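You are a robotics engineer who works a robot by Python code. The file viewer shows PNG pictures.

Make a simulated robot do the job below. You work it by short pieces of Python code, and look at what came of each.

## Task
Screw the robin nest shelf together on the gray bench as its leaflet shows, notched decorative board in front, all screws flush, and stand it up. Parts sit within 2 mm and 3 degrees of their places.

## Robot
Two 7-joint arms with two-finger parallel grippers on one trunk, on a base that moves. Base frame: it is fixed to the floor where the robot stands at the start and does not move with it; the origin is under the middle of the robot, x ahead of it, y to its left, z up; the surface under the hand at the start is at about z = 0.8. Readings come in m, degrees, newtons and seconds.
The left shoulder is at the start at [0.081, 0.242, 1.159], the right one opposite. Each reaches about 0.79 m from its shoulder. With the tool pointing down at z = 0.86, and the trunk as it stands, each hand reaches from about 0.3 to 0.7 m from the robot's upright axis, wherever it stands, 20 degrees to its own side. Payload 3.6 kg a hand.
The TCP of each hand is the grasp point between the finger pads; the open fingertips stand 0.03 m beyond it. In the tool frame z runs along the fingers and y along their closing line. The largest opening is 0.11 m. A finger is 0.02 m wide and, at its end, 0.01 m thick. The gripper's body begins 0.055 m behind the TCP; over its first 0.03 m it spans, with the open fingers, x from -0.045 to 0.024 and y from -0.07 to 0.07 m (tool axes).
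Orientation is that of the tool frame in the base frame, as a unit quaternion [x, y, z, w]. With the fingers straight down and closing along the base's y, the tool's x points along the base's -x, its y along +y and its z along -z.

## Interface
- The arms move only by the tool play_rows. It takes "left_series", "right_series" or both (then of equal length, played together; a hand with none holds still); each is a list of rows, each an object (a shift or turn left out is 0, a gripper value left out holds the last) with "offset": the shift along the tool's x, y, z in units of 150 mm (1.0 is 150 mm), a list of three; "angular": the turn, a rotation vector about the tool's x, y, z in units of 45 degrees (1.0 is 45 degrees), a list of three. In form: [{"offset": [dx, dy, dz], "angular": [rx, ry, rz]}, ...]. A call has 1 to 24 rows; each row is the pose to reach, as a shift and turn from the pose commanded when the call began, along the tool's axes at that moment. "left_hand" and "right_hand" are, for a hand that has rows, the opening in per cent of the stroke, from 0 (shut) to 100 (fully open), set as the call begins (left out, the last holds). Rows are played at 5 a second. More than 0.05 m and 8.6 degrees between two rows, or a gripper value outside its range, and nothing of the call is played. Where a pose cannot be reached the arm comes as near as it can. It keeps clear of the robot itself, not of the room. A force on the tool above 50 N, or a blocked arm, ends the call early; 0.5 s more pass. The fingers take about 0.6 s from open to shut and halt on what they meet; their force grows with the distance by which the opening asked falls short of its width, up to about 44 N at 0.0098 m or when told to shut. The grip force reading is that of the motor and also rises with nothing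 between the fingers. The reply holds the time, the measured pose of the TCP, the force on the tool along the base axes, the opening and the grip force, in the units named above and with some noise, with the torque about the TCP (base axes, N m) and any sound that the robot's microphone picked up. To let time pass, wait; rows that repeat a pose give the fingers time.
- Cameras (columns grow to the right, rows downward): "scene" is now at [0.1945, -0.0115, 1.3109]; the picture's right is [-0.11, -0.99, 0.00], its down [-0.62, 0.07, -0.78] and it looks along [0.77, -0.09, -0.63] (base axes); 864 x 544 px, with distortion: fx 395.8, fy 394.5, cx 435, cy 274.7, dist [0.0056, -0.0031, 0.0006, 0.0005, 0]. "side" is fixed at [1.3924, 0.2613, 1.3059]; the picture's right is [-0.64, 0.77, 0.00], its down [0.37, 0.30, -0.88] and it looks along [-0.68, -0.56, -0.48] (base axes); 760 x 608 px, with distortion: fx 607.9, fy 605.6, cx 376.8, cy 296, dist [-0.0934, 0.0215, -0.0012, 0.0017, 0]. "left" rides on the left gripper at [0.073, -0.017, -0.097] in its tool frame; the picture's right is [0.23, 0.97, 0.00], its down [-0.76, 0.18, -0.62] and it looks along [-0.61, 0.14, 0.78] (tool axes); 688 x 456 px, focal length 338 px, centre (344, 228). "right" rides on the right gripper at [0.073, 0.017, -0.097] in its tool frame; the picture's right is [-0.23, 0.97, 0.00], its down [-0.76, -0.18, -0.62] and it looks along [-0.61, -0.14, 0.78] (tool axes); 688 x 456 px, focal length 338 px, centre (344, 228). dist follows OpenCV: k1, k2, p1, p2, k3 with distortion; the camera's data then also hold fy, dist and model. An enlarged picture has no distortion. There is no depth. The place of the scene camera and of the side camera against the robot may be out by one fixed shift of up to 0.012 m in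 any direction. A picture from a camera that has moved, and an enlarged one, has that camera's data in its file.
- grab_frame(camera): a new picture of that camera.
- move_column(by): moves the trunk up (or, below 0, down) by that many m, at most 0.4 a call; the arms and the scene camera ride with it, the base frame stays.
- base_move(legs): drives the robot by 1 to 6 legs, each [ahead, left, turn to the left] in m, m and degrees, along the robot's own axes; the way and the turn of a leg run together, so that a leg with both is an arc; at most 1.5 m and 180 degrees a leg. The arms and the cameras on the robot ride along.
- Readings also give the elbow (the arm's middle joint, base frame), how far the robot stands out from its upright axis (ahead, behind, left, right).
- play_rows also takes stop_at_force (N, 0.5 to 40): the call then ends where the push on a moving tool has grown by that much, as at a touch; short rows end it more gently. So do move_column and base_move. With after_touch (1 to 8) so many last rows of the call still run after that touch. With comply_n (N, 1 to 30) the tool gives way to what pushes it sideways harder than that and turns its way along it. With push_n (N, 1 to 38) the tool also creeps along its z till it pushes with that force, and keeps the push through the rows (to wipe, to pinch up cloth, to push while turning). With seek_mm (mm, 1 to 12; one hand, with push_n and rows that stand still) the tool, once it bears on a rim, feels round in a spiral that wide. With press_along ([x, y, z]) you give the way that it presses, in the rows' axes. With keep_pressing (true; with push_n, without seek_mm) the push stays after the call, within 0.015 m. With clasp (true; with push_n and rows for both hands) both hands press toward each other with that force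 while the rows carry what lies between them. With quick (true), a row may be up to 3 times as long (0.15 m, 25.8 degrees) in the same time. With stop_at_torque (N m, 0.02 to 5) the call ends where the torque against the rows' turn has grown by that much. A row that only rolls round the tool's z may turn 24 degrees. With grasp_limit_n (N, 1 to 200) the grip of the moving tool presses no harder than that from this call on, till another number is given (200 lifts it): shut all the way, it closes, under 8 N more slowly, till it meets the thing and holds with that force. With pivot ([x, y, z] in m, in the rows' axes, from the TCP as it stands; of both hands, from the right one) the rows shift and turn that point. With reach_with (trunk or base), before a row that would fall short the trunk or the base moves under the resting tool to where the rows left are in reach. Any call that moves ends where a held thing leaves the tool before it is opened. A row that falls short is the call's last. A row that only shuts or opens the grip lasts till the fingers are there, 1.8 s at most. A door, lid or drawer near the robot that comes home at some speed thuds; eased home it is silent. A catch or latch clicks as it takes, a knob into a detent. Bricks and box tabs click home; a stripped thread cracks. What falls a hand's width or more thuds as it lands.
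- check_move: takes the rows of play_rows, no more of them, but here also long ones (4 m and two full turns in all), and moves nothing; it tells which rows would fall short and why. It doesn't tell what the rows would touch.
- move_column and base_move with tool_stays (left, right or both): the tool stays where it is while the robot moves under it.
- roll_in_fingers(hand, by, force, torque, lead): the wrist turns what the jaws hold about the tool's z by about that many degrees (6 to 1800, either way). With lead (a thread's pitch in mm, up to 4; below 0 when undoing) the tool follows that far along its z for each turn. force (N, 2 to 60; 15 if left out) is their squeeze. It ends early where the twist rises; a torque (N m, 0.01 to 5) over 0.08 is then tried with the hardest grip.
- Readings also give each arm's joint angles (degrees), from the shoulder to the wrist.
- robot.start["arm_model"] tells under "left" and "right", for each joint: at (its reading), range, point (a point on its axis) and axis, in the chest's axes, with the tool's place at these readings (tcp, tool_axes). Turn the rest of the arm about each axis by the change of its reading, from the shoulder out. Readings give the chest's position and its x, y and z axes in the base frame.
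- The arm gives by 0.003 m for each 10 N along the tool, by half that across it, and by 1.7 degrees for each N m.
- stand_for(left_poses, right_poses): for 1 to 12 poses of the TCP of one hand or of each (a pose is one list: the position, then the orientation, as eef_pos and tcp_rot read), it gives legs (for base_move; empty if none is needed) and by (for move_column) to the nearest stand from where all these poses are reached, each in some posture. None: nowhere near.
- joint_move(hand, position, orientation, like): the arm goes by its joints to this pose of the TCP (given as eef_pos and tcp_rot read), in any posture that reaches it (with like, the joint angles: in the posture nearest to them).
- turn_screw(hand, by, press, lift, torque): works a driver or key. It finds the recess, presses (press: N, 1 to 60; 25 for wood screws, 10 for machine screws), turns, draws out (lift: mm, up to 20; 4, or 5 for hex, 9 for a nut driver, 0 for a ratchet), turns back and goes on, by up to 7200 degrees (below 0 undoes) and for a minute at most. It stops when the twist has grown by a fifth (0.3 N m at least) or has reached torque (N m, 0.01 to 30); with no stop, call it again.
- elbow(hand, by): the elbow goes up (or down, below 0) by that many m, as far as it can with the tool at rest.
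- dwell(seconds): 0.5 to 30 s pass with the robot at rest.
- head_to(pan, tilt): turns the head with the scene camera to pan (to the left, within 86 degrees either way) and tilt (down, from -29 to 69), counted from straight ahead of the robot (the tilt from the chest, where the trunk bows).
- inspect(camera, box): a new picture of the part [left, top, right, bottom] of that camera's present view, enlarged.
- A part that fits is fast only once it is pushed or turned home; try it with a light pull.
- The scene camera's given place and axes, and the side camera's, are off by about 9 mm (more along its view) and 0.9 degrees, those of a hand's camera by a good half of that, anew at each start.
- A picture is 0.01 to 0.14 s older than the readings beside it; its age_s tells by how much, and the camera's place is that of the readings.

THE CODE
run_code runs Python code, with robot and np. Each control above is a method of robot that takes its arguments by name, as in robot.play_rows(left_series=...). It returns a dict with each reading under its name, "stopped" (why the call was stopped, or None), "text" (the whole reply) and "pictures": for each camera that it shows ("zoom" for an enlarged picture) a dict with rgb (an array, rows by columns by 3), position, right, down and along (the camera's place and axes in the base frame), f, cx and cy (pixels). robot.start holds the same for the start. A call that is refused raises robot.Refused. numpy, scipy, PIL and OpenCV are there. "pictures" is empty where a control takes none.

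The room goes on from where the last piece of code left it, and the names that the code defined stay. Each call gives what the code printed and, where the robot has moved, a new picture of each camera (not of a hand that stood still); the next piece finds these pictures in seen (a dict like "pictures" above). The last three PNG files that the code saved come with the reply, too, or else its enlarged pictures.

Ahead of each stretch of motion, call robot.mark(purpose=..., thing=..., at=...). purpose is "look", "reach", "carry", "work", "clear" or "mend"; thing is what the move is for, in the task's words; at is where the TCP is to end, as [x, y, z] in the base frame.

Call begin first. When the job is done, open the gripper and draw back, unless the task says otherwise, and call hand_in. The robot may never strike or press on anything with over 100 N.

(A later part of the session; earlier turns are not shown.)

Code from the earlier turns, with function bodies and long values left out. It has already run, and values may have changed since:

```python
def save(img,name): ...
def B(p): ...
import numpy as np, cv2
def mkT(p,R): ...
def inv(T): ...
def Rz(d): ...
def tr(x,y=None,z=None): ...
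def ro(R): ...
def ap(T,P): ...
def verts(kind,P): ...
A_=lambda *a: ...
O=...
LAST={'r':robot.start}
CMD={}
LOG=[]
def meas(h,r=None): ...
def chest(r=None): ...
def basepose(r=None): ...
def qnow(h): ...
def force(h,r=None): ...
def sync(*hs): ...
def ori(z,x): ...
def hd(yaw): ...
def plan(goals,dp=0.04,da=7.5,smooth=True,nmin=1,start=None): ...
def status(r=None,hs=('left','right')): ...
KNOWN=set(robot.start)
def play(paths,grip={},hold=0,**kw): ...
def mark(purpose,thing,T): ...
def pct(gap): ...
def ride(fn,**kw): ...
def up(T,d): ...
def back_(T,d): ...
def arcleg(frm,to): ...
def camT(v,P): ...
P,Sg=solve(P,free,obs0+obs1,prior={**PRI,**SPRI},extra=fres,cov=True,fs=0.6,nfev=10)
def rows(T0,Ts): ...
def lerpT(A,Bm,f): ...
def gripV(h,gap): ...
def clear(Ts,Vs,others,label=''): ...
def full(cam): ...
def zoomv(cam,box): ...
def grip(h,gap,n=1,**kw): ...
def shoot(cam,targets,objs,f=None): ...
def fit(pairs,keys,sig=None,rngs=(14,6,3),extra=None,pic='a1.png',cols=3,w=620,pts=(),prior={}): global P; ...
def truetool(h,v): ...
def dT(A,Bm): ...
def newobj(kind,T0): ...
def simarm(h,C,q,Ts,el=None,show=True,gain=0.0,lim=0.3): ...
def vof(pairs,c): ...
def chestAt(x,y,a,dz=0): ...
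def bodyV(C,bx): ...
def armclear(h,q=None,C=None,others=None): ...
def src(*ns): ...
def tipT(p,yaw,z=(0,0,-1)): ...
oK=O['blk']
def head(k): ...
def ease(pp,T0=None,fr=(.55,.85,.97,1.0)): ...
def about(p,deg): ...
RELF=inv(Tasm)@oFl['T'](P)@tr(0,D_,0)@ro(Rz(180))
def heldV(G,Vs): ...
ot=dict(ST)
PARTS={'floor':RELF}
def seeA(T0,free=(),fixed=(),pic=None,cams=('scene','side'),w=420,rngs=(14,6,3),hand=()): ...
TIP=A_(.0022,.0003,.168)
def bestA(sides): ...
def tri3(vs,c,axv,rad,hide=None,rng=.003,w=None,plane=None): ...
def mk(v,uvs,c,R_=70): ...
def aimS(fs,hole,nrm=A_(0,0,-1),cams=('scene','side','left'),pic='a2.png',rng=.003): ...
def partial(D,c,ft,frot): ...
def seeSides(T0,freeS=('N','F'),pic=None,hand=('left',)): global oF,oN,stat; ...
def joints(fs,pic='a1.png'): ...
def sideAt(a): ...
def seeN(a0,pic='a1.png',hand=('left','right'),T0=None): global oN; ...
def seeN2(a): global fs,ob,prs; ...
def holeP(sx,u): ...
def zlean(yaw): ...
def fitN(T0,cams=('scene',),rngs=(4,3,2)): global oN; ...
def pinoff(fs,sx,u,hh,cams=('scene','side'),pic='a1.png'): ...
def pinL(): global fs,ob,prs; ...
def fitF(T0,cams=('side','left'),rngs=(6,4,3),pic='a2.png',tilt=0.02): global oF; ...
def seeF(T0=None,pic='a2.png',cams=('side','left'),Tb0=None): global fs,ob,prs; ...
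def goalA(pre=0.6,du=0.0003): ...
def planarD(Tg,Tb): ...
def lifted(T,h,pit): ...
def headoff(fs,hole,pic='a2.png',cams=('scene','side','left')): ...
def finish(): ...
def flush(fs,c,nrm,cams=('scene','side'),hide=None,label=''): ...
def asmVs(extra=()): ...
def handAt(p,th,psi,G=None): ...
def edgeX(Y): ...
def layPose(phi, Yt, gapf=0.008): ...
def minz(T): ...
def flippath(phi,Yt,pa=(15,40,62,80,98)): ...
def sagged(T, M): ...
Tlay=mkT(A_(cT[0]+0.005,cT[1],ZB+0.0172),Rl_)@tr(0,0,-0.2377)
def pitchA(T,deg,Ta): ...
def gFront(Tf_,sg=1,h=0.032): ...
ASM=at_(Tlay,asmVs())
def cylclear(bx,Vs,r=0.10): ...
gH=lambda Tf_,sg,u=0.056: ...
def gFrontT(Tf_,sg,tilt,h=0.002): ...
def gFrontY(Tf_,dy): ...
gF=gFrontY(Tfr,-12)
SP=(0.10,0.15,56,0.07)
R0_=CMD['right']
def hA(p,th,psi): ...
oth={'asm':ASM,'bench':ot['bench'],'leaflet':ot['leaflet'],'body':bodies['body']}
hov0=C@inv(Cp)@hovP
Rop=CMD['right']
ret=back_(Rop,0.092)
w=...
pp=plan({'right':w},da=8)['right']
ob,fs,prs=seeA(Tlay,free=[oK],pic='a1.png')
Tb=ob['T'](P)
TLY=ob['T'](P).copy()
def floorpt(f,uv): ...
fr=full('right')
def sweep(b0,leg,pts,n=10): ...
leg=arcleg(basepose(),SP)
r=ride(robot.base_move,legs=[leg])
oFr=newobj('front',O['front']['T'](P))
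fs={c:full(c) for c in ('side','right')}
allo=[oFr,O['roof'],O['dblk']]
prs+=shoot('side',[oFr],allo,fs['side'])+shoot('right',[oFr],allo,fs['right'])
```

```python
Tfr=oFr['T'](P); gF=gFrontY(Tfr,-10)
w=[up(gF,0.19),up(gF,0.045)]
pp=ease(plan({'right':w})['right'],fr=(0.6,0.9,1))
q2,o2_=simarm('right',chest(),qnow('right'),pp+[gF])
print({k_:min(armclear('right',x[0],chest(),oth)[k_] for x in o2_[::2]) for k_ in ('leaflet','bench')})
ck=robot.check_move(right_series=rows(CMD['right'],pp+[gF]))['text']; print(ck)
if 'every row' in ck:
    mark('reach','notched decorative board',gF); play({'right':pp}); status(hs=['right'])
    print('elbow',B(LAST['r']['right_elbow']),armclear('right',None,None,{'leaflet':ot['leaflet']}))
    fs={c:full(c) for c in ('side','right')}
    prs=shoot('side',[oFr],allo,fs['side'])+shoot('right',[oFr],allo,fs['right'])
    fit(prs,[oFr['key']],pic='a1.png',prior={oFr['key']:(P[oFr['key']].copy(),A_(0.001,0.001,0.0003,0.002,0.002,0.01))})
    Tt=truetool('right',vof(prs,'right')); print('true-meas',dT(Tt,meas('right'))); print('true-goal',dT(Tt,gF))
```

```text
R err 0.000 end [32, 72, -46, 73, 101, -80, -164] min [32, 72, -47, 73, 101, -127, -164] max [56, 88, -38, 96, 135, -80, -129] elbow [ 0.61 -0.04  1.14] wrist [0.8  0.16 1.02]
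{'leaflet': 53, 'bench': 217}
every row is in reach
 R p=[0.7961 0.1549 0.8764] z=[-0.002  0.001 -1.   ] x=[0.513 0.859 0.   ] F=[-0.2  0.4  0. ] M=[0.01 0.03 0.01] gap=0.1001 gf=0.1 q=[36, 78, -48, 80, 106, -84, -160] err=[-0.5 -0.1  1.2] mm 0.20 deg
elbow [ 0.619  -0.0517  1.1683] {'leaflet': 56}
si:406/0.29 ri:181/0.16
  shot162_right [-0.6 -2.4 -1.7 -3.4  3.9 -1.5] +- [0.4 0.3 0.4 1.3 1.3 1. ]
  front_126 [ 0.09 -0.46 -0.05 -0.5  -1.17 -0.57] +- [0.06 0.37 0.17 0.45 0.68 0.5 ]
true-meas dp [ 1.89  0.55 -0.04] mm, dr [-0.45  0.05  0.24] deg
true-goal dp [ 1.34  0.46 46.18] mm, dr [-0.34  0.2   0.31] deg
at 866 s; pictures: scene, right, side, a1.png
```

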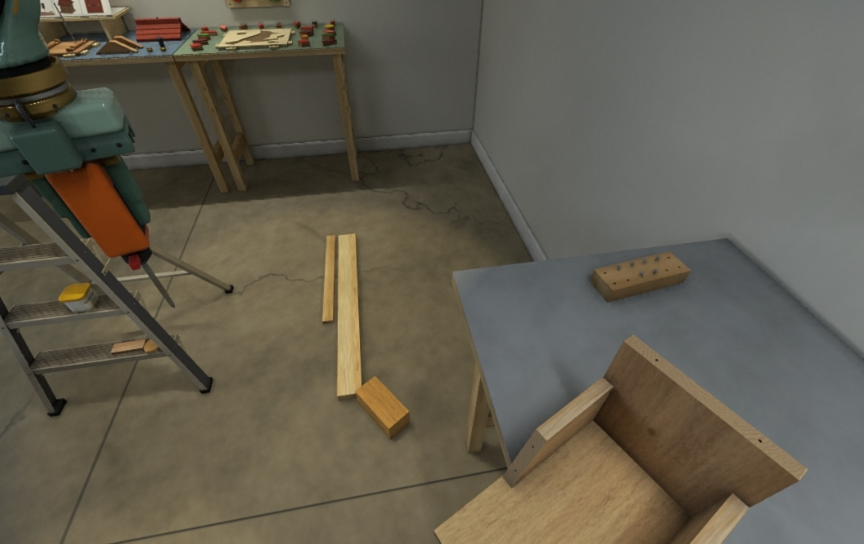

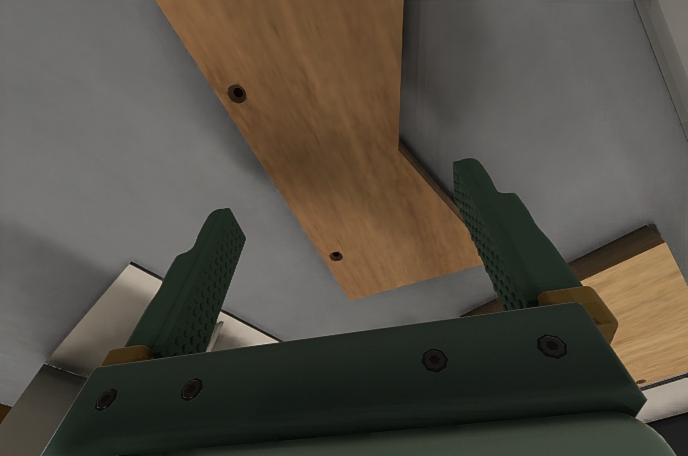

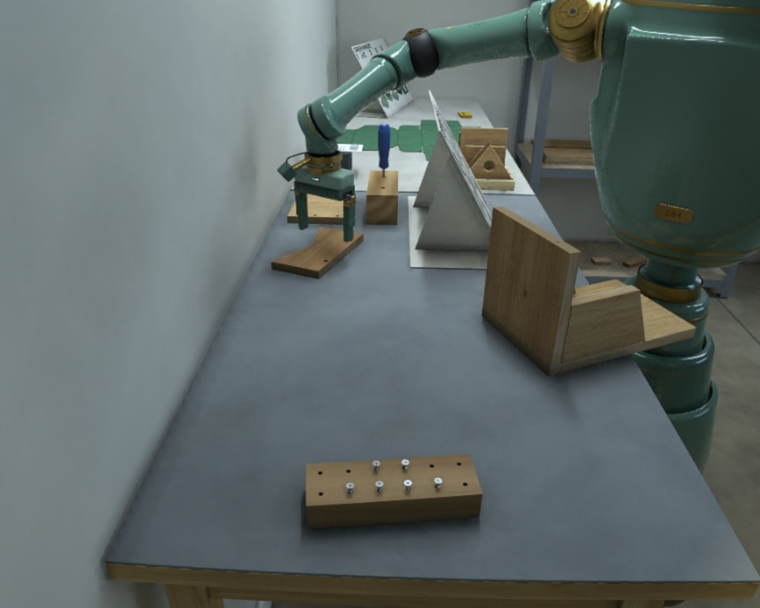

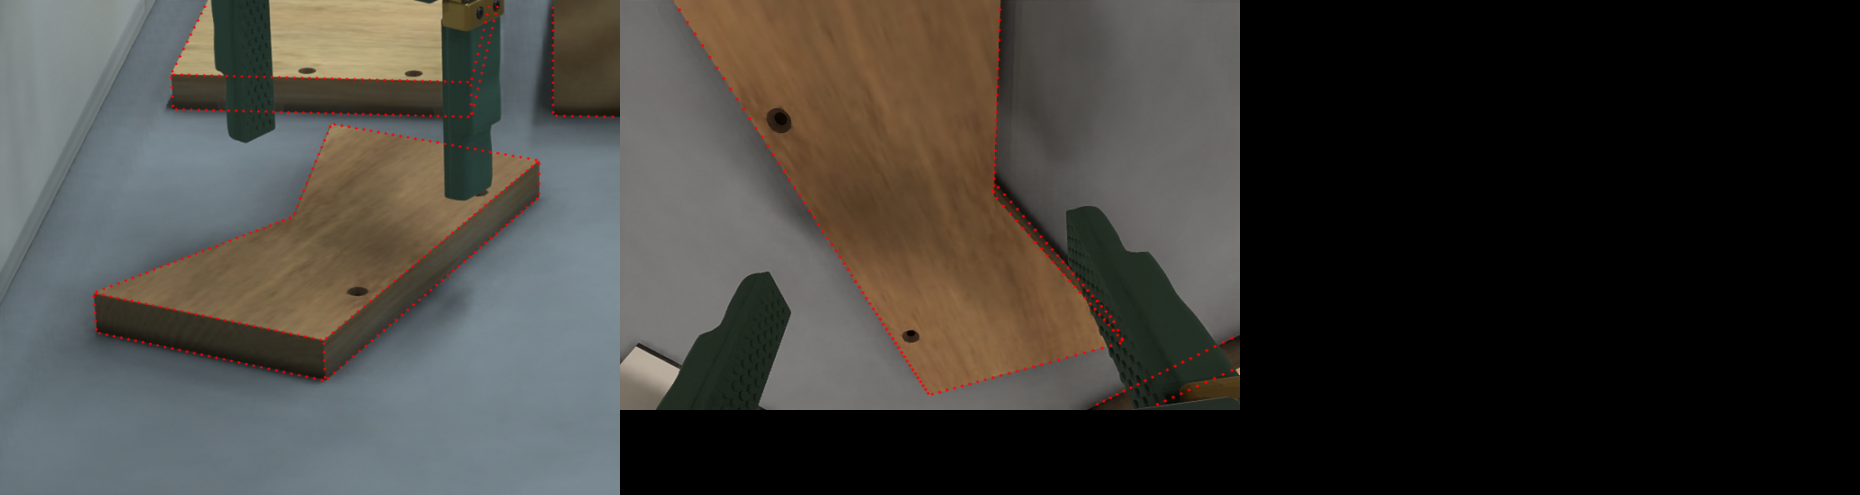

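```python
gF=tr(-0.0013,-0.0005,0)@gFrontY(Tfr,-6)
L_=CMD['right']
pp=[lerpT(L_,gF,f) for f in (0.3,0.58,0.8,0.93,1)]
ck=robot.check_move(right_series=rows(CMD['right'],pp))['text']; print(ck)
if 'every row' not in ck:
    gF=tr(-0.0013,-0.0005,0)@gFrontY(Tfr,-10); pp=[lerpT(L_,gF,f) for f in (0.3,0.58,0.8,0.93,1)]
mark('reach','notched decorative board',gF); play({'right':pp},grip={'right':pct(0.096)}); status(hs=['right'])
print(armclear('right',None,None,{'leaflet':ot['leaflet']}))
grip('right',0.0); status(hs=['right'])
mark('carry','notched decorative board',up(gF,0.03)); play({'right':[up(gF,0.006),up(gF,0.018),up(gF,0.03)]}); status(hs=['right'])
def seeHeld(kind,T0,cams,others=(),pic='a1.png',rngs=(14,6,3),anchors=()):
    o_=newobj(kind,T0); fs_={c:full(c) for c in cams}; pr_=[]
    for c in cams: pr_+=shoot(c,[o_]+list(anchors),[o_]+list(others)+list(anchors),fs_[c])
    fit(pr_,[o_['key']],pic=pic,rngs=rngs,w=500)
    return o_,fs_,pr_
oFr,fs,prs=seeHeld('front',up(about(gF[:3,3],-4)@Tfr,0.03),('side','right'),rngs=(25,14,6,3))
GFr=inv(oFr['T'](P))@meas('right'); print(GFr)
```

```text
every row is in reach
 R p=[0.7971 0.1525 0.8314] z=[-0.007 -0.003 -1.   ] x=[ 0.455  0.891 -0.006] F=[-0.3 -0.5  0.2] M=[-0.04 -0.02  0.  ] gap=0.0959 gf=0.1 q=[33, 73, -48, 74, 103, -79, -168] err=[ 1.8 -2.   1.2] mm 0.48 deg
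{'leaflet': 29}
  > left_mean force: [-0.38, -0.33, -3.17]
  > right_mean force: [0.37, -0.05, 0.12]
 R p=[0.7973 0.1529 0.831 ] z=[ 0.001 -0.003 -1.   ] x=[ 0.449  0.893 -0.002] F=[-0.2  0.   0.6] M=[ 0.02 -0.07 -0.03] gap=0.0712 gf=44.0 q=[33, 73, -48, 74, 102, -79, -168] err=[ 1.9 -1.7  0.8] mm 0.24 deg
 R p=[0.795  0.1532 0.8624] z=[-0.    -0.004 -1.   ] x=[ 0.449  0.893 -0.004] F=[-0.9 -0.7 -1.5] M=[-0.01  0.01  0.01] gap=0.0712 gf=43.8 q=[34, 76, -48, 78, 105, -83, -165] err=[-0.4 -1.4  2.2] mm 0.31 deg
si:256/0.32 ri:110/0.32
  shot163_right [ 0.1 -5.  -7.4 -0.  -1.2 -1.5] +- [0.5 0.3 0.5 1.6 1.9 1.6]
  front_127 [-0.57 -4.79 -0.24 -3.    4.07 -6.4 ] +- [0.08 0.53 0.22 0.55 0.62 0.51]
[[ 0.9997 -0.0248  0.0004  0.002 ]
 [ 0.0005  0.0026 -1.      0.0344]
 [ 0.0248  0.9997  0.0026  0.0331]
 [ 0.      0.      0.      1.    ]]
at 869 s; pictures: scene, right, side, a1.png
```

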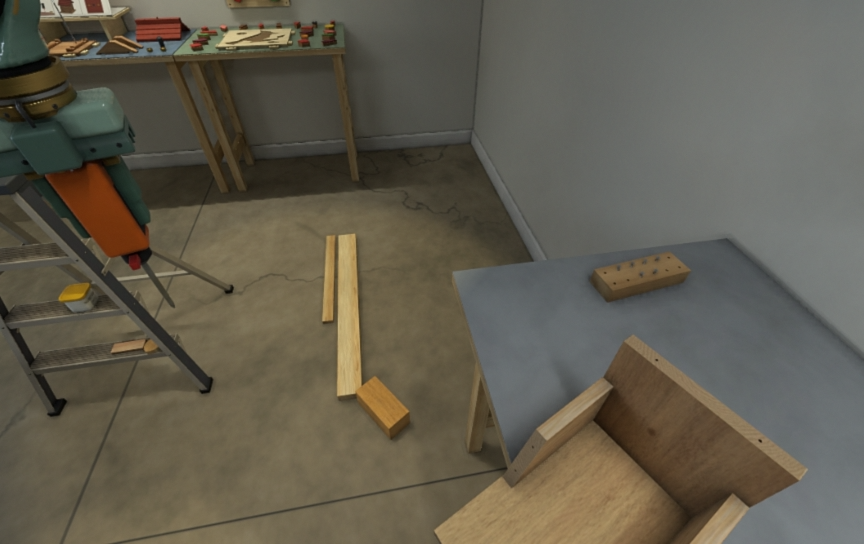

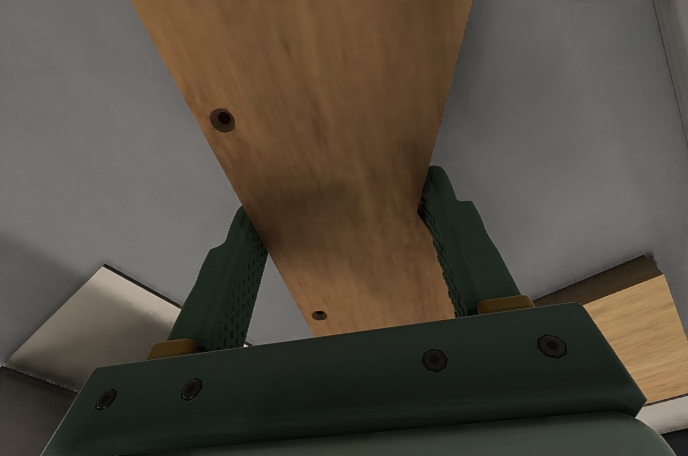

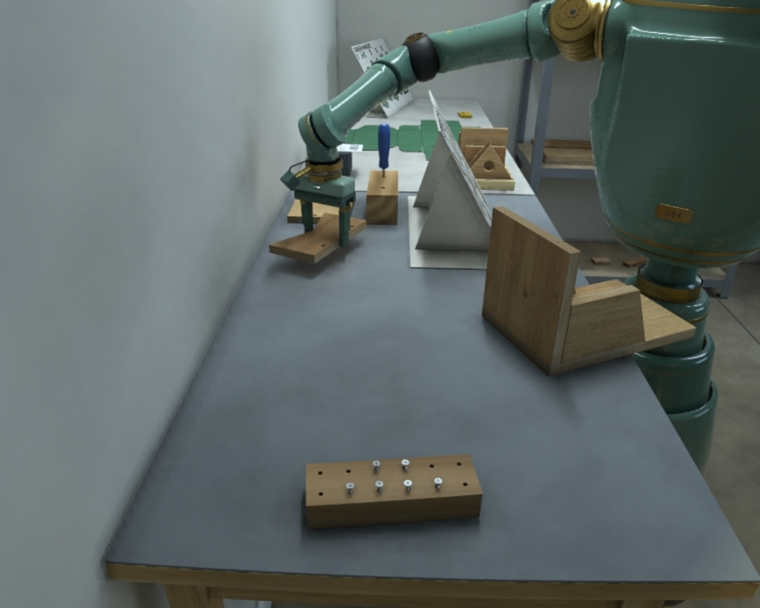

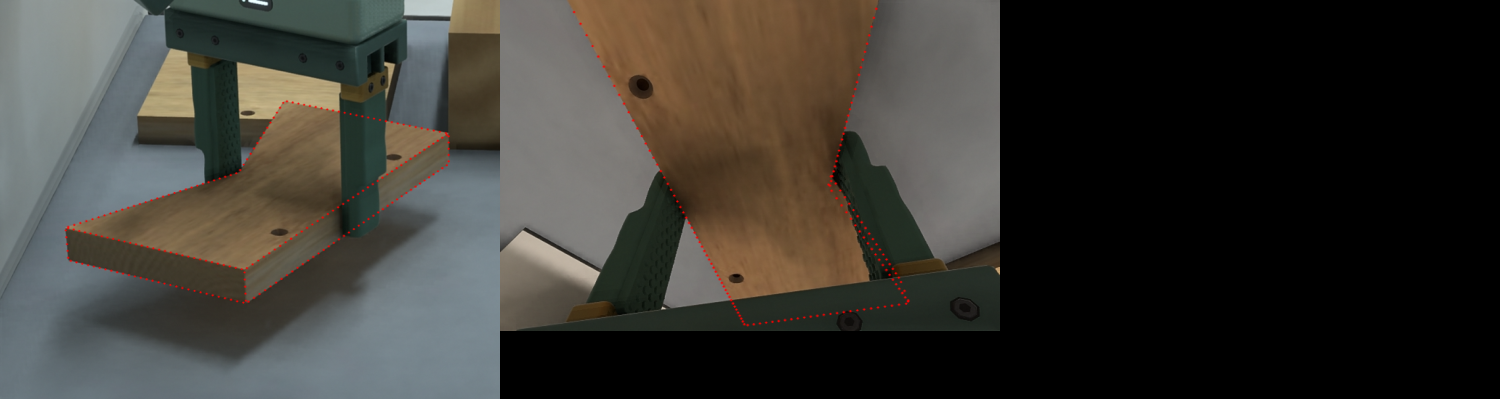

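```python
RELFr=tr(0,0.174+0.0004+0.0004,0)
print(RELF)
hF_=[ap(TLY@RELFr,A_(sx*0.055,0.0172,0.0087)) for sx in (1,-1)]; print(hF_)
qL=qnow('left')
for SS in [(0.03,0.52,0,0.07),(0.03,0.52,0,0.12),(0.04,0.53,-8,0.07),(0.04,0.53,-8,0.12),(0.045,0.54,-14,0.12)]:
    Cs=chestAt(*SS); L0=Cs@inv(chest())@CMD['left']
    print(SS,'col',round(cylclear(SS,ASM),3))
    q=qL; T0=L0
    for nm,w in [('pick',[tipT(head((2,0))+[0,0,0.08],30),tipT(head((2,0)),30)]),('h1',[tipT(head((2,0))+[0,0,0.09],30),tipT(A_(0.56,0.66,1.06),25),tipT(hF_[0]+[0,0,0.06],10),tipT(hF_[0],10)]),('h2',[tipT(hF_[0]+[0,0,0.06],10),tipT(hF_[1]+[0,0,0.06],10),tipT(hF_[1],10)])]:
        pp=plan({'left':w},start={'left':T0})['left']; print('  ',nm,end=' '); q,_=simarm('left',Cs,q,pp); T0=pp[-1]
```

```text
[[ 1.     -0.0001 -0.0011 -0.0003]
 [ 0.0001  1.      0.0016  0.0005]
 [ 0.0011 -0.0016  1.      0.0003]
 [ 0.      0.      0.      1.    ]]
[array([0.4894, 0.4098, 1.0073]), array([0.4433, 0.5097, 1.0072])]
(0.03, 0.52, 0, 0.07) col 0.073
   pick L err 0.000 end [84, 28, -69, 60, 113, -119, -81] min [84, 28, -74, 60, 113, -135, -81] max [95, 88, -67, 110, 144, -119, -50] elbow [0.37 0.89 1.17] wrist [0.64 0.77 1.2 ]
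   h1 L err 0.000 end [109, -11, -80, 61, 143, -128, -50] min [88, -13, -87, 55, 119, -138, -77] max [119, 29, -70, 75, 156, -124, -47] elbow [0.38 0.67 1.3 ] wrist [0.49 0.41 1.37]
   h2 L err 0.000 end [111, 10, -82, 94, 148, -124, -41] min [111, -13, -82, 56, 148, -135, -49] max [118, 10, -79, 94, 157, -124, -41] elbow [0.39 0.79 1.31] wrist [0.44 0.51 1.37]
(0.03, 0.52, 0, 0.12) col 0.073
   pick L err 0.000 end [78, 24, -69, 51, 105, -111, -90] min [78, 24, -73, 51, 105, -134, -90] max [92, 88, -67, 110, 144, -111, -52] elbow [0.36 0.86 1.2 ] wrist [0.64 0.77 1.2 ]
   h1 L err 0.000 end [101, -11, -81, 61, 135, -124, -54] min [81, -12, -83, 53, 110, -135, -86] max [108, 27, -69, 77, 146, -117, -49] elbow [0.38 0.67 1.32] wrist [0.49 0.41 1.37]
   h2 L err 0.000 end [101, 11, -82, 94, 139, -122, -43] min [101, -12, -82, 57, 139, -129, -53] max [109, 11, -80, 94, 148, -122, -43] elbow [0.39 0.79 1.32] wrist [0.44 0.51 1.37]
(0.04, 0.53, -8, 0.07) col 0.07
   pick L err 0.000 end [80, 44, -69, 77, 117, -120, -72] min [80, 44, -72, 77, 117, -135, -72] max [94, 88, -67, 109, 144, -120, -52] elbow [0.39 0.93 1.17] wrist [0.64 0.77 1.2 ]
   h1 L err 0.000 end [111, 0, -84, 73, 146, -124, -43] min [85, -2, -91, 69, 123, -137, -68] max [122, 45, -70, 88, 157, -124, -42] elbow [0.43 0.69 1.31] wrist [0.49 0.41 1.37]
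   h2 L err 0.000 end [114, 19, -85, 103, 149, -119, -36] min [114, -2, -85, 69, 149, -130, -43] max [121, 19, -83, 103, 159, -119, -36] elbow [0.43 0.8  1.32] wrist [0.44 0.51 1.37]
(0.04, 0.53, -8, 0.12) col 0.07
   pick L err 0.000 end [73, 41, -68, 70, 109, -112, -79] min [73, 41, -72, 70, 109, -134, -79] max [91, 88, -67, 109, 144, -112, -54] elbow [0.38 0.91 1.2 ] wrist [0.64 0.77 1.2 ]
   h1 L err 0.000 end [102, 0, -84, 73, 137, -121, -46] min [77, -1, -86, 70, 114, -133, -75] max [110, 43, -68, 89, 148, -118, -42] elbow [0.42 0.69 1.32] wrist [0.49 0.41 1.37]
   h2 L err 0.000 end [104, 19, -85, 104, 140, -118, -37] min [104, -1, -85, 70, 140, -126, -45] max [111, 19, -83, 104, 150, -118, -37] elbow [0.43 0.8  1.33] wrist [0.44 0.51 1.37]
(0.045, 0.54, -14, 0.12) col 0.072
   pick L err 0.000 end [71, 52, -68, 81, 111, -110, -74] min [71, 52, -71, 81, 111, -133, -74] max [89, 88, -67, 109, 143, -110, -55] elbow [0.4  0.94 1.2 ] wrist [0.64 0.77 1.2 ]
   h1 L err 0.000 end [103, 7, -86, 80, 138, -119, -41] min [75, 6, -88, 78, 116, -134, -70] max [112, 53, -68, 97, 150, -116, -37] elbow [0.45 0.69 1.33] wrist [0.49 0.41 1.37]
   h2 L err 0.000 end [106, 25, -87, 109, 140, -115, -33] min [106, 6, -87, 78, 140, -124, -41] max [113, 25, -85, 109, 150, -115, -33] elbow [0.45 0.8  1.34] wrist [0.44 0.51 1.37]
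at 869 s; pictures: none, as the robot has not moved
```

```python
SS=(0.04,0.53,-8,0.12); Cs=chestAt(*SS)
GFr=mkT(A_(0.0,0.0335,0.0355),GFr[:3,:3])
HF=heldV(GFr,[verts('front',P)])
def down(p,yaw): return mkT(np.array(p,float),ori((0,0,-1),hd(yaw)))
R0_=CMD['right']
w=[down((0.79,0.17,1.0),55),down((0.73,0.27,1.09),38),down((0.55,0.36,1.10),8)]
pp=plan({'right':w})['right']
q_,o_=simarm('right',chest(),qnow('right'),pp)
oth={'asm':ASM,'leaflet':ot['leaflet'],'wall':ot['wall'],'body':bodyV(chest(),basepose())}
clear(pp,HF,oth); clear(pp,gripV('right',0.071),oth)
print(min(armclear('right',x[0],chest(),{'l':ot['leaflet']})['l'] for x in o_))
leg=arcleg(basepose(),SS); print(leg)
sw=sweep(basepose(),leg,None,8)
clear([Tn@up(pp[-1],0.05) for Tn,b in sw],HF,{k_:oth[k_] for k_ in ('asm','leaflet')})
for Tn,b in sw: print(b.round(2),'Ltip',ap(Tn@meas('left'),TIP).round(2),'R',ap(Tn,pp[-1][:3,3]).round(2),round(cylclear(b,ASM),3))
print(robot.check_move(right_series=rows(CMD['right'],pp))['text'])
```

```text
R err 0.000 end [92, 56, -74, 115, 139, -128, -26] min [36, 56, -74, 82, 108, -138, -159] max [92, 83, -40, 115, 139, -87, -26] elbow [0.65 0.09 1.23] wrist [0.55 0.36 1.29]
clear  13 {'asm': '76@12', 'leaflet': '11@9', 'wall': '40@2', 'body': '136@12'}
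clear  13 {'asm': '84@12', 'leaflet': '89@10', 'wall': '63@3', 'body': '172@12'}
66
[0.10216671632685882, 0.3922301452921304, -64.4]
clear  9 {'asm': '126@0', 'leaflet': '52@3'}
[ 0.1   0.15 56.4 ] Ltip [-0.13  0.71  0.96] R [0.55 0.36 1.1 ] 0.085
[ 0.07  0.19 48.35] Ltip [-0.08  0.78  0.96] R [0.54 0.34 1.1 ] 0.093
[ 0.05  0.24 40.3 ] Ltip [-0.02  0.84  0.96] R [0.53 0.31 1.1 ] 0.098
[ 0.03  0.28 32.25] Ltip [0.04 0.89 0.96] R [0.52 0.29 1.1 ] 0.095
[ 0.02  0.33 24.2 ] Ltip [0.12 0.93 0.96] R [0.51 0.27 1.1 ] 0.085
[ 0.01  0.38 16.15] Ltip [0.19 0.96 0.96] R [0.49 0.25 1.1 ] 0.071
[0.01 0.43 8.1 ] Ltip [0.28 0.98 0.96] R [0.47 0.24 1.1 ] 0.062
[0.02 0.48 0.05] Ltip [0.36 0.99 0.96] R [0.44 0.23 1.1 ] 0.062
[ 0.04  0.53 -8.  ] Ltip [0.44 0.98 0.96] R [0.42 0.22 1.1 ] 0.07
every row is in reach
at 869 s; pictures: scene, side
```

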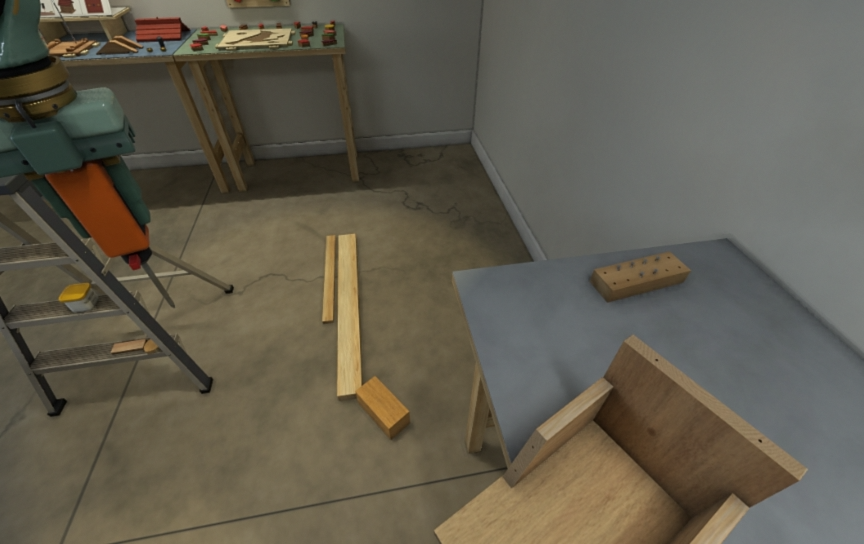

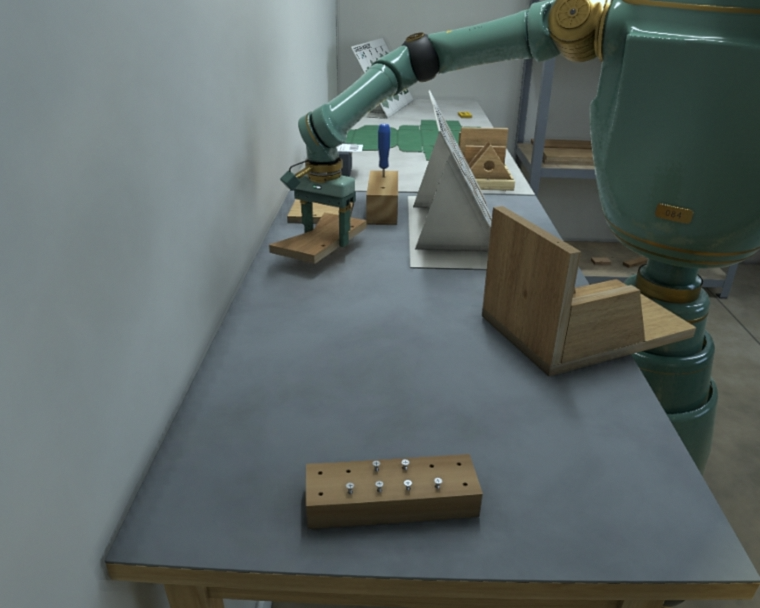

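```python
w=[down((0.785,0.19,0.99),55),down((0.745,0.32,1.085),40),down((0.51,0.43,1.10),6)]
pp=plan({'right':w})['right']
q_,o_=simarm('right',chest(),qnow('right'),pp)
clear(pp,HF,oth)
print(min(armclear('right',x[0],chest(),{'l':ot['leaflet']})['l'] for x in o_))
clear([Tn@up(pp[-1],0.05) for Tn,b in sw],HF,{k_:oth[k_] for k_ in ('asm','leaflet')})
ck=robot.check_move(right_series=rows(CMD['right'],pp))['text']; print(ck)
Tdrop=TLY@tr(0,0.0952,0.056); gD=Tdrop@GFr
if 'every row' in ck:
    mark('carry','notched decorative board',gD); play({'right':pp})
    ride(robot.move_column,by=0.05)
    ride(robot.base_move,legs=[arcleg(basepose(),SS)])
    ride(robot.head_to,pan=8,tilt=50)
    status(); print(basepose(),chest()[:3,3])
    ob,fs,prs=seeA(TLY,free=[oK],pic='a1.png'); print(dT(ob['T'](P),TLY))
```

```text
R err 0.000 end [98, 42, -81, 106, 136, -123, -23] min [36, 42, -81, 82, 108, -138, -159] max [98, 81, -42, 106, 136, -88, -23] elbow [0.63 0.17 1.24] wrist [0.51 0.43 1.29]
clear  15 {'asm': '75@11', 'leaflet': '63@9', 'wall': '41@0', 'body': '140@14'}
65
clear  9 {'asm': '126@0', 'leaflet': '66@4'}
every row is in reach
  > cut short: leg 1
 L p=[0.4488 0.9746 1.1801] z=[-0.001  0.001 -1.   ] x=[ 0.727  0.686 -0.   ] F=[ 0.1  0.2 -3.2] M=[-0.01 -0.02 -0.01] gap=0.0417 gf=44.3 q=[50, 94, -32, 108, 143, -128, -65] err=[ 1.7 -0.3  4.5] mm 0.28 deg
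 R p=[0.4614 0.2785 1.1523] z=[-0.002  0.    -1.   ] x=[ 0.516 -0.857 -0.001] F=[ 0.3  0.3 -1.4] M=[ 0.01  0.   -0.03] gap=0.0712 gf=43.2 q=[100, 41, -87, 103, 136, -118, -28] err=[-2.   0.2  2.5] mm 0.43 deg
[ 0.0419  0.5332 -9.1   ] [0.0654 0.5299 1.286 ]
sc:235/0.11 sc:497/0.33 sc:466/0.33 sc:454/0.36 sc:465/0.42 si:248/0.13 si:621/0.15 si:650/0.16 si:415/0.37 si:636/0.42
  shot164_scene [-0.5 -1.2 -0.4 -1.3  1.1 -0.1] +- [0.2 0.1 0.1 0.2 0.2 0.2]
  back_128 [ 0.01  0.05  0.02 -0.02 -0.05 -0.03] +- [0.03 0.07 0.04 0.12 0.12 0.13]
  blk0 [653.14 790.22 141.9 ] +- [0.02 0.04 0.41]
dp [0.01 0.04 0.03] mm, dr [-0. -0. -0.] deg
at 879 s; pictures: scene, right, left, side, a1.png
```

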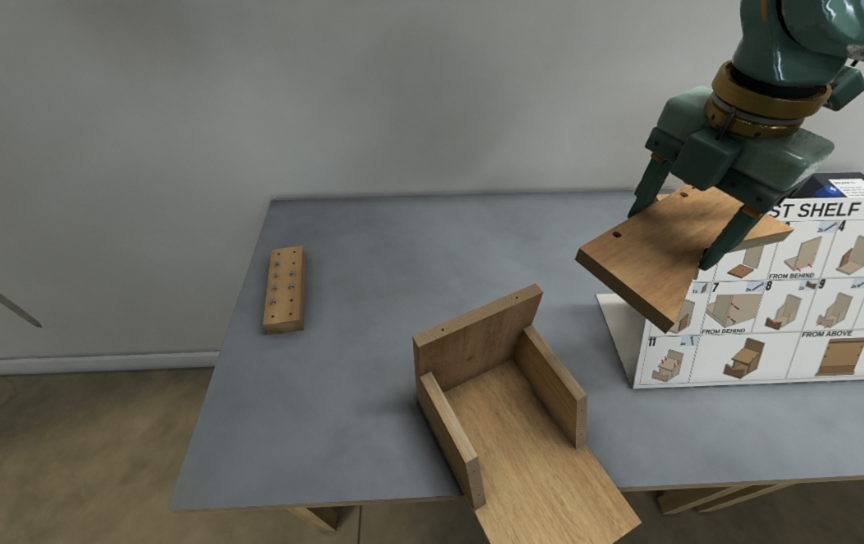

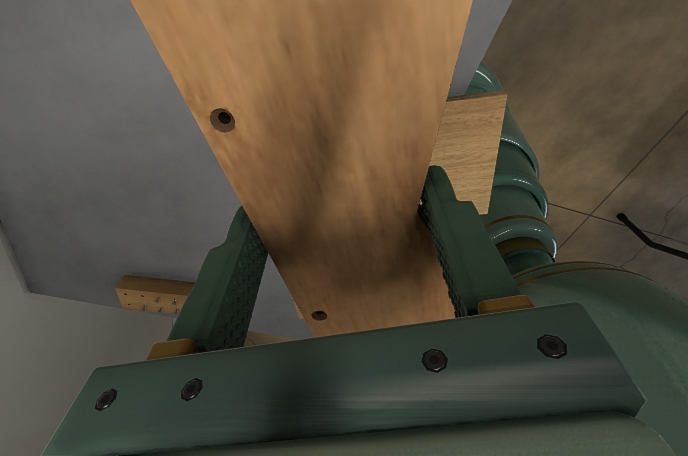

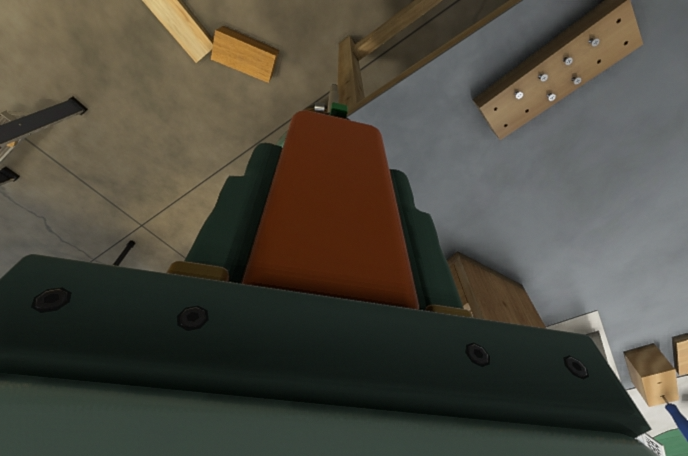

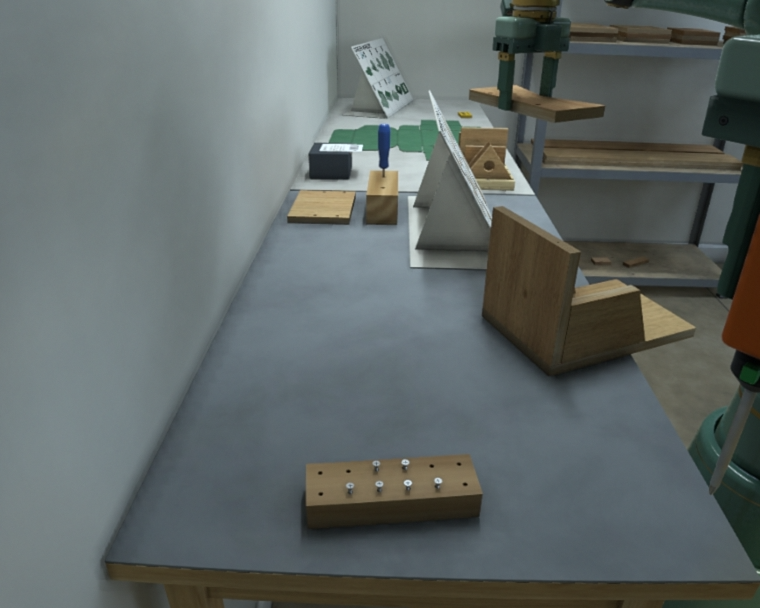

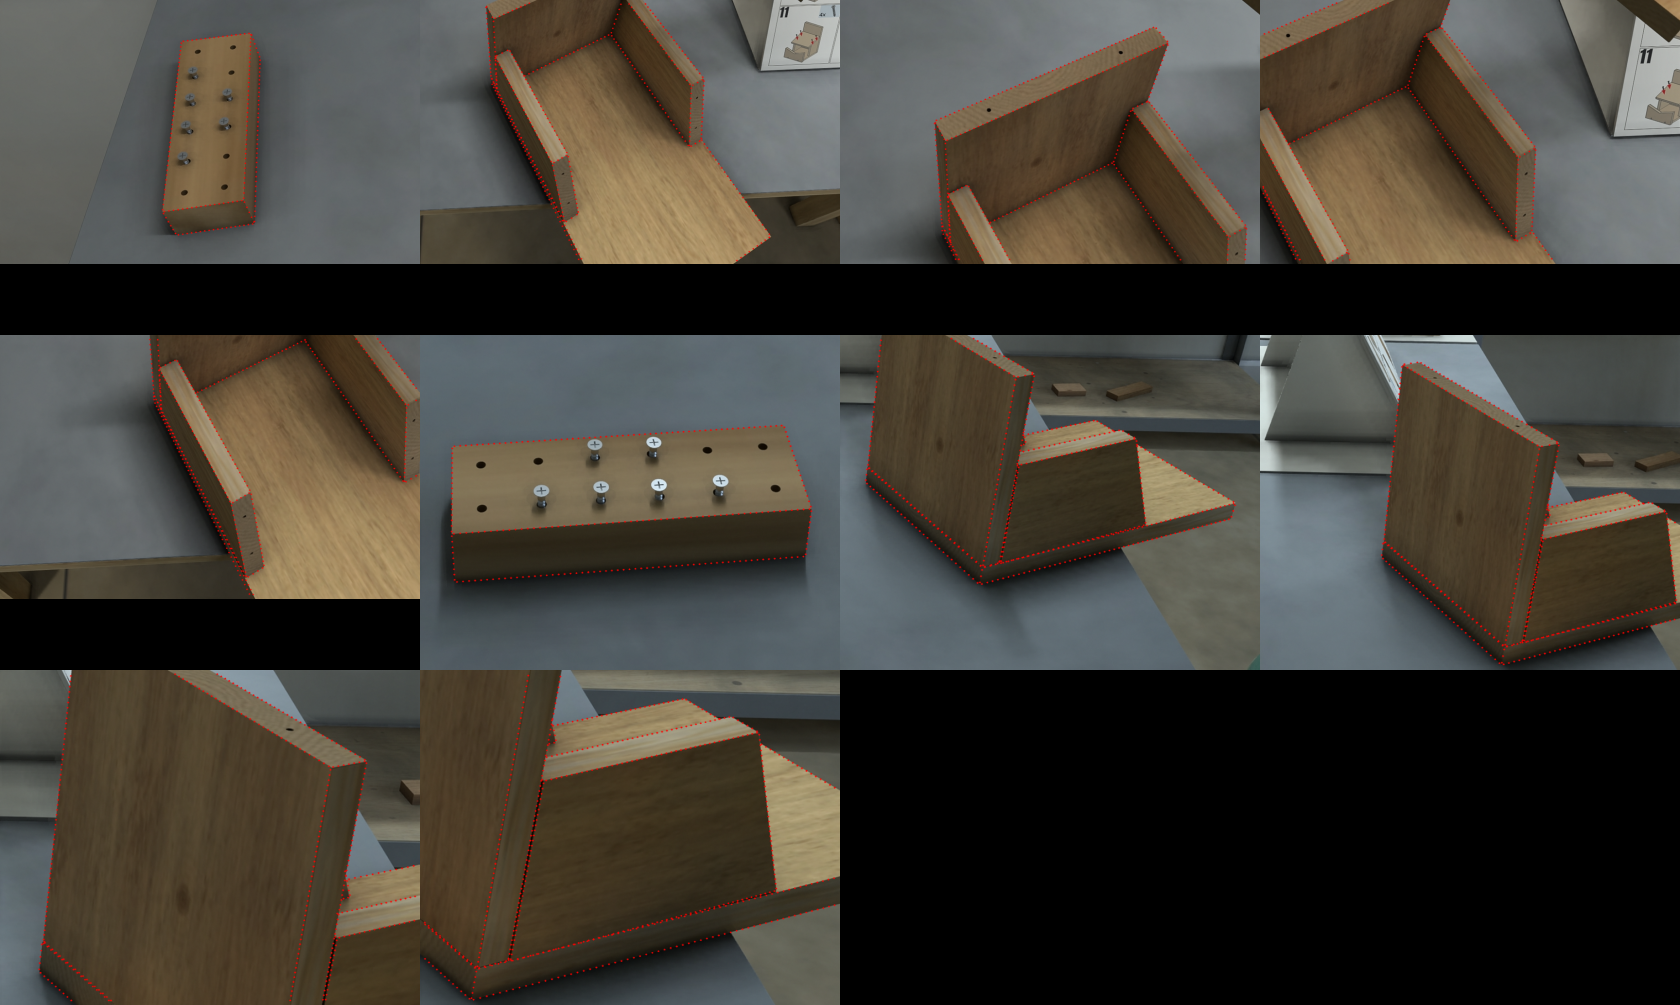

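```python
for r_ in LOG[-3:]:
    print(r_['time_s'],r_['stopped'],[l for l in r_['text'].split('\n') if l.split(':')[0] not in KNOWN or l.startswith(('stands','robot','sound'))],force('left',r_).round(1),force('right',r_).round(1))
z1=zoomv('scene',[660,270,864,390]); save(z1['rgb'],'a2.png')
oFr,fs,prs=seeHeld('front',meas('right')@inv(GFr),('scene','side'),anchors=[ob,oK])
GFr=inv(oFr['T'](P))@meas('right'); print(GFr)
```

```text
874.2 None ['robot x, y, heading: [0.1832, 0.0097, 4.0]', 'stands out: [0.516, 0.322, 0.615, 0.49]'] [-0.8  0.5 -3.9] [-0.2  1.  -1.4]
878.0 None ['robot x, y, heading: [0.4481, 0.2922, -61.5]', 'stands out: [0.517, 0.306, 0.615, 0.489]', 'cut short: leg 1'] [ 0.2 -0.9 -3.2] [ 0.4 -0.3 -1.8]
879.2 None ['robot x, y, heading: [0.448, 0.2921, -61.5]', 'stands out: [0.517, 0.306, 0.615, 0.489]'] [ 0.1  0.2 -3.2] [ 0.3  0.3 -1.4]
sc:241/0.59 sc:134/0.22 sc:236/0.12 si:243/0.30 si:263/0.13 si:248/0.11
  shot164_scene [-0.1  0.2  0.1  0.6  0.4 -0.2] +- [0.2 0.1 0.1 0.2 0.2 0.2]
  front_129 [ 0.01  2.46  0.59 -1.3  -0.31 -3.21] +- [0.04 0.11 0.03 0.34 0.43 0.3 ]
[[ 0.9998 -0.0216 -0.0008  0.002 ]
 [-0.0008  0.0022 -1.      0.0329]
 [ 0.0216  0.9998  0.0022  0.0368]
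 [ 0.      0.      0.      1.    ]]
at 879 s; pictures: a2.png, a1.png
```

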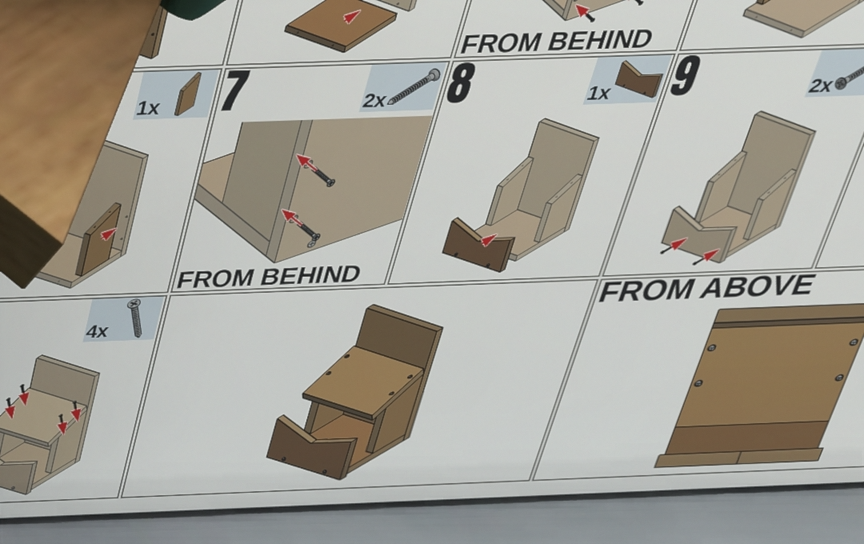

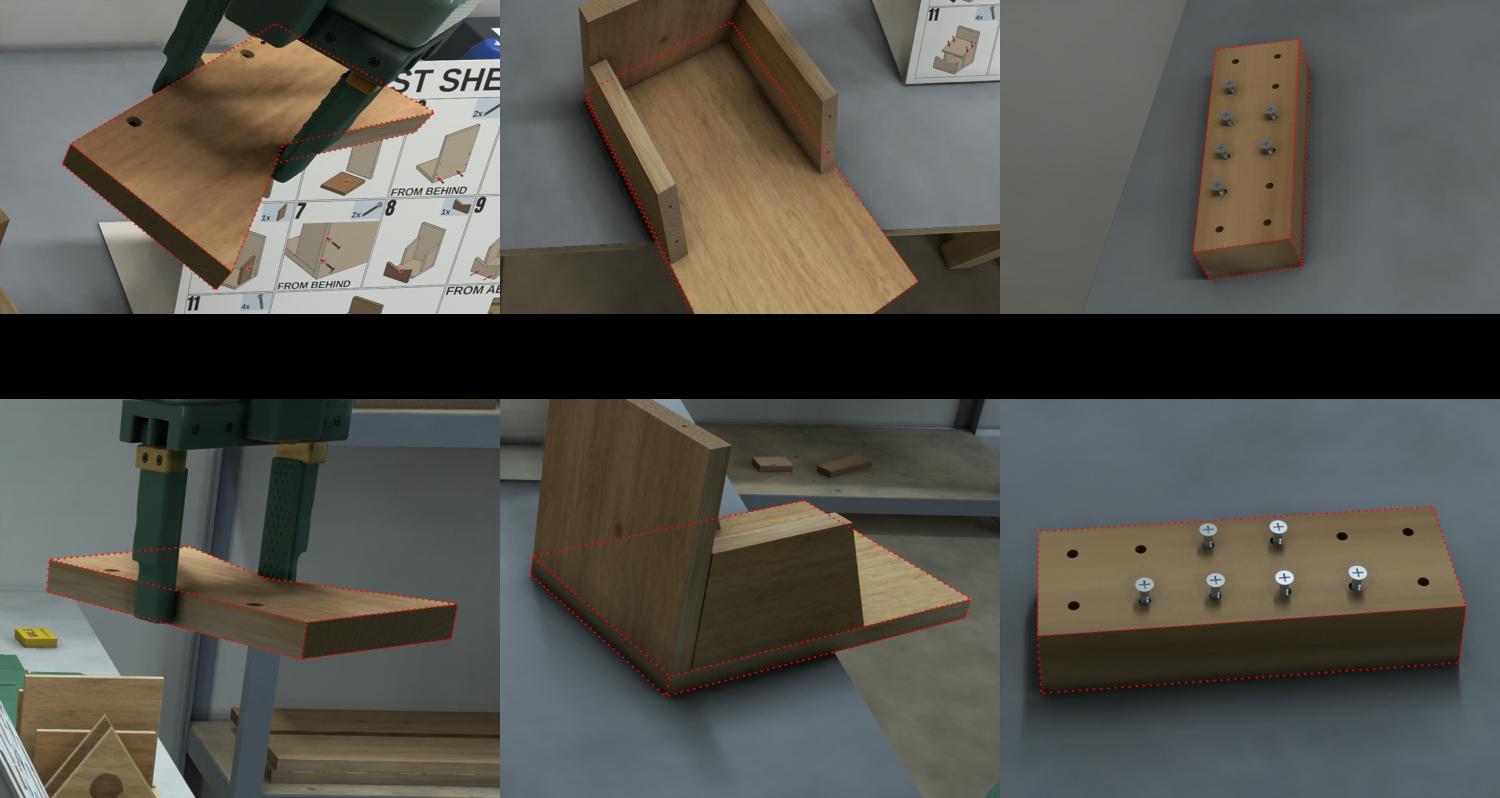

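```python
status()
```

```text
L p=[0.4488 0.9746 1.1801] z=[-0.001  0.001 -1.   ] x=[ 0.727  0.686 -0.   ] F=[ 0.1  0.2 -3.2] M=[-0.01 -0.02 -0.01] gap=0.0417 gf=44.3 q=[50, 94, -32, 108, 143, -128, -65] err=[ 1.7 -0.3  4.5] mm 0.28 deg
 R p=[0.4614 0.2785 1.1523] z=[-0.002  0.    -1.   ] x=[ 0.516 -0.857 -0.001] F=[ 0.3  0.3 -1.4] M=[ 0.01  0.   -0.03] gap=0.0712 gf=43.2 q=[100, 41, -87, 103, 136, -118, -28] err=[-2.   0.2  2.5] mm 0.43 deg
at 879 s; pictures: none, as the robot has not moved
```

```python
for n in ['gH','seeHeld','simarm','gripV','clear']:
    print('=====',n); src(n)
```

```text
===== gH
gH (Tf_, sg, u=0.056) mkT ap Tf_ A_ 0 0.0086 u (3) (2) ori Tf_ :3 2 T2 [] unary_negative sg, Tf_ :3 0 T2 [] * (2) (2) RET

===== seeHeld
seeHeld (kind, T0, cams, others=(), pic='a1.png', rngs=(14, 6, 3), anchors=()) | newobj kind, T0 (2) =>o_, cams c bmap0 for =>c, c full c (1) map_add2 << END =>fs_ =>c L0 =>pr_ | cams for =>c, pr_ shoot c, o_ L1 list anchors (1) + o_ L1 list others (1) + list anchors (1) + fs_, c [] (4) += =>pr_ << END | fit pr_, o_ 'key' [] L1 pic, rngs 500 ('pic', 'rngs', 'w') (5) ; | o_, fs_ pr_ T3 RET 

===== simarm
simarm (h, C, q, Ts, el=None, show=True, gain=0.0, lim=0.3) | ARM h [] =>A, h 'left' bool(==) if_false 1 >> -1 =>sg inv C (1) =>Ci L0 =>out np .array q float (2) =>q, A .rng .mean 1 (1) =>mid A .rng None None bslice2 1 T2 [] A .rng None None bslice2 0 T2 [] - 2 / =>half | gain half lim mid T4 <c> make_function set_function_attribute8 =>null | Ts for =>T | A .ik Ci, T @ q 9 null 2 ('it', 'null', 'margin') (5) un2 =>q, e out .append q .copy (0) e ap C, A .fk q (1) 1 [] (2) T3 (1) ; << | END | show if_false | np .array out o L0 for =>o, o 0 [] app << END =>o (1) =>Q print h 0 [] .upper (0) 'err %.3f' max <c> make_function out (0) (1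) % 'end' q .round (0) .astype int (1) .tolist (0) 'min' Q .min 0 (1) .round (0) .astype int (1) .tolist (0) 'max' Q .max 0 (1) .round (0) .astype int (1) .tolist (0) 'elbow' out -1 [] 2 [] 3 [] .round 2 (1) 'wrist' out -1 [] 2 [] 5 [] .round 2 (1) (12) ; | q, out T2 RET  {| q mid - half / =>u lim unary_negative u 15 ** * gain u * - RET} {| return_generator ; .0 for =>o, o 1 [] yield_value0 ; << END return_const1 | (3) reraise1}

===== gripV
gripV (h, gap) | gap 2 / =>g, h 'left' bool(==) if_false -0.017 >> 0.017 =>cy | boxV -0.01 0.01 g, g 0.011 + 0 0.03 (6) boxV -0.01 0.01 g unary_negative 0.011 - g unary_negative 0 0.03 (6) boxV -0.011 0.011 g, g 0.017 + -0.06 0 (6) boxV -0.011 0.011 g unary_negative 0.017 - g unary_negative -0.06 0 (6) boxV -0.024 0.024 -0.06 0.06 -0.11 -0.055 (6) boxV -0.045 0 -0.02 0.02 -0.1 -0.055 (6) boxV 0.06 0.1 cy 0.02 - cy 0.02 + -0.13 -0.088 (6) boxV -0.042 0.042 -0.042 0.042 -0.15 -0.11 (6) boxV -0.052 0.052 -0.052 0.052 -0.24 -0.15 (6) L9 RET

===== clear
clear (Ts, Vs, others, label='') | isinstance Ts list (2) if_false Ts >> Ts L1 =>Ts bmap0 =>res | others .items (0) for un2 =>k, Bs | Ts T L0 for =>T vdist at_ T, Vs (2) Bs (2) app << END =>d =>T '%d@%d' round min d (1) 1000 * (1) int np .argmin d (1) (1) T2 % res, k []= << | END | print 'clear' label len Ts (1) res (4) ; return_const0
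at 879 s; pictures: none, as the robot has not moved
```

```python
fsc=full('scene'); fsd=full('side'); frr=full('right')
print(type(fsc), list(fsc.keys()) if hasattr(fsc,'keys') else dir(fsc))
save(fsc['rgb'],'a1.png'); save(fsd['rgb'],'a2.png'); save(frr['rgb'],'a3.png')
np.set_printoptions(precision=4,suppress=True)
print(TLY); print(GFr); print(Tdrop); print(CMD['right']); print(PARTS.keys()); print(RELFr); print(ot.keys())
```

```text
<class 'dict'> ['position', 'right', 'down', 'along', 'f', 'cx', 'cy', 'fy', 'dist', 'model', 'age_s', 'rgb', 'cam', 'stand', 'basexy', 'shot']
[[ 0.4193  0.0003 -0.9078  0.4742]
 [-0.9078  0.0011 -0.4193  0.4632]
 [ 0.0009  1.      0.0007  0.8152]
 [ 0.      0.      0.      1.    ]]
[[ 0.9998 -0.0216 -0.0008  0.002 ]
 [-0.0008  0.0022 -1.      0.0329]
 [ 0.0216  0.9998  0.0022  0.0368]
 [ 0.      0.      0.      1.    ]]
[[ 0.4193  0.0003 -0.9078  0.4234]
 [-0.9078  0.0011 -0.4193  0.4398]
 [ 0.0009  1.      0.0007  0.9105]
 [ 0.      0.      0.      1.    ]]
[[ 0.5106 -0.8598  0.0024  0.4633]
 [-0.8598 -0.5106 -0.0006  0.2783]
 [ 0.0018 -0.0018 -1.      1.1498]
 [ 0.      0.      0.      1.    ]]
dict_keys(['floor', 'sideN', 'sideF'])
[[1.     0.     0.     0.    ]
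 [0.     1.     0.     0.1748]
 [0.     0.     1.     0.    ]
 [0.     0.     0.     1.    ]]
dict_keys(['bench', 'wall', 'leaflet', 'blk', 'dblk', 'near', 'far'])
at 879 s; pictures: a1.png, a2.png, a3.png
```

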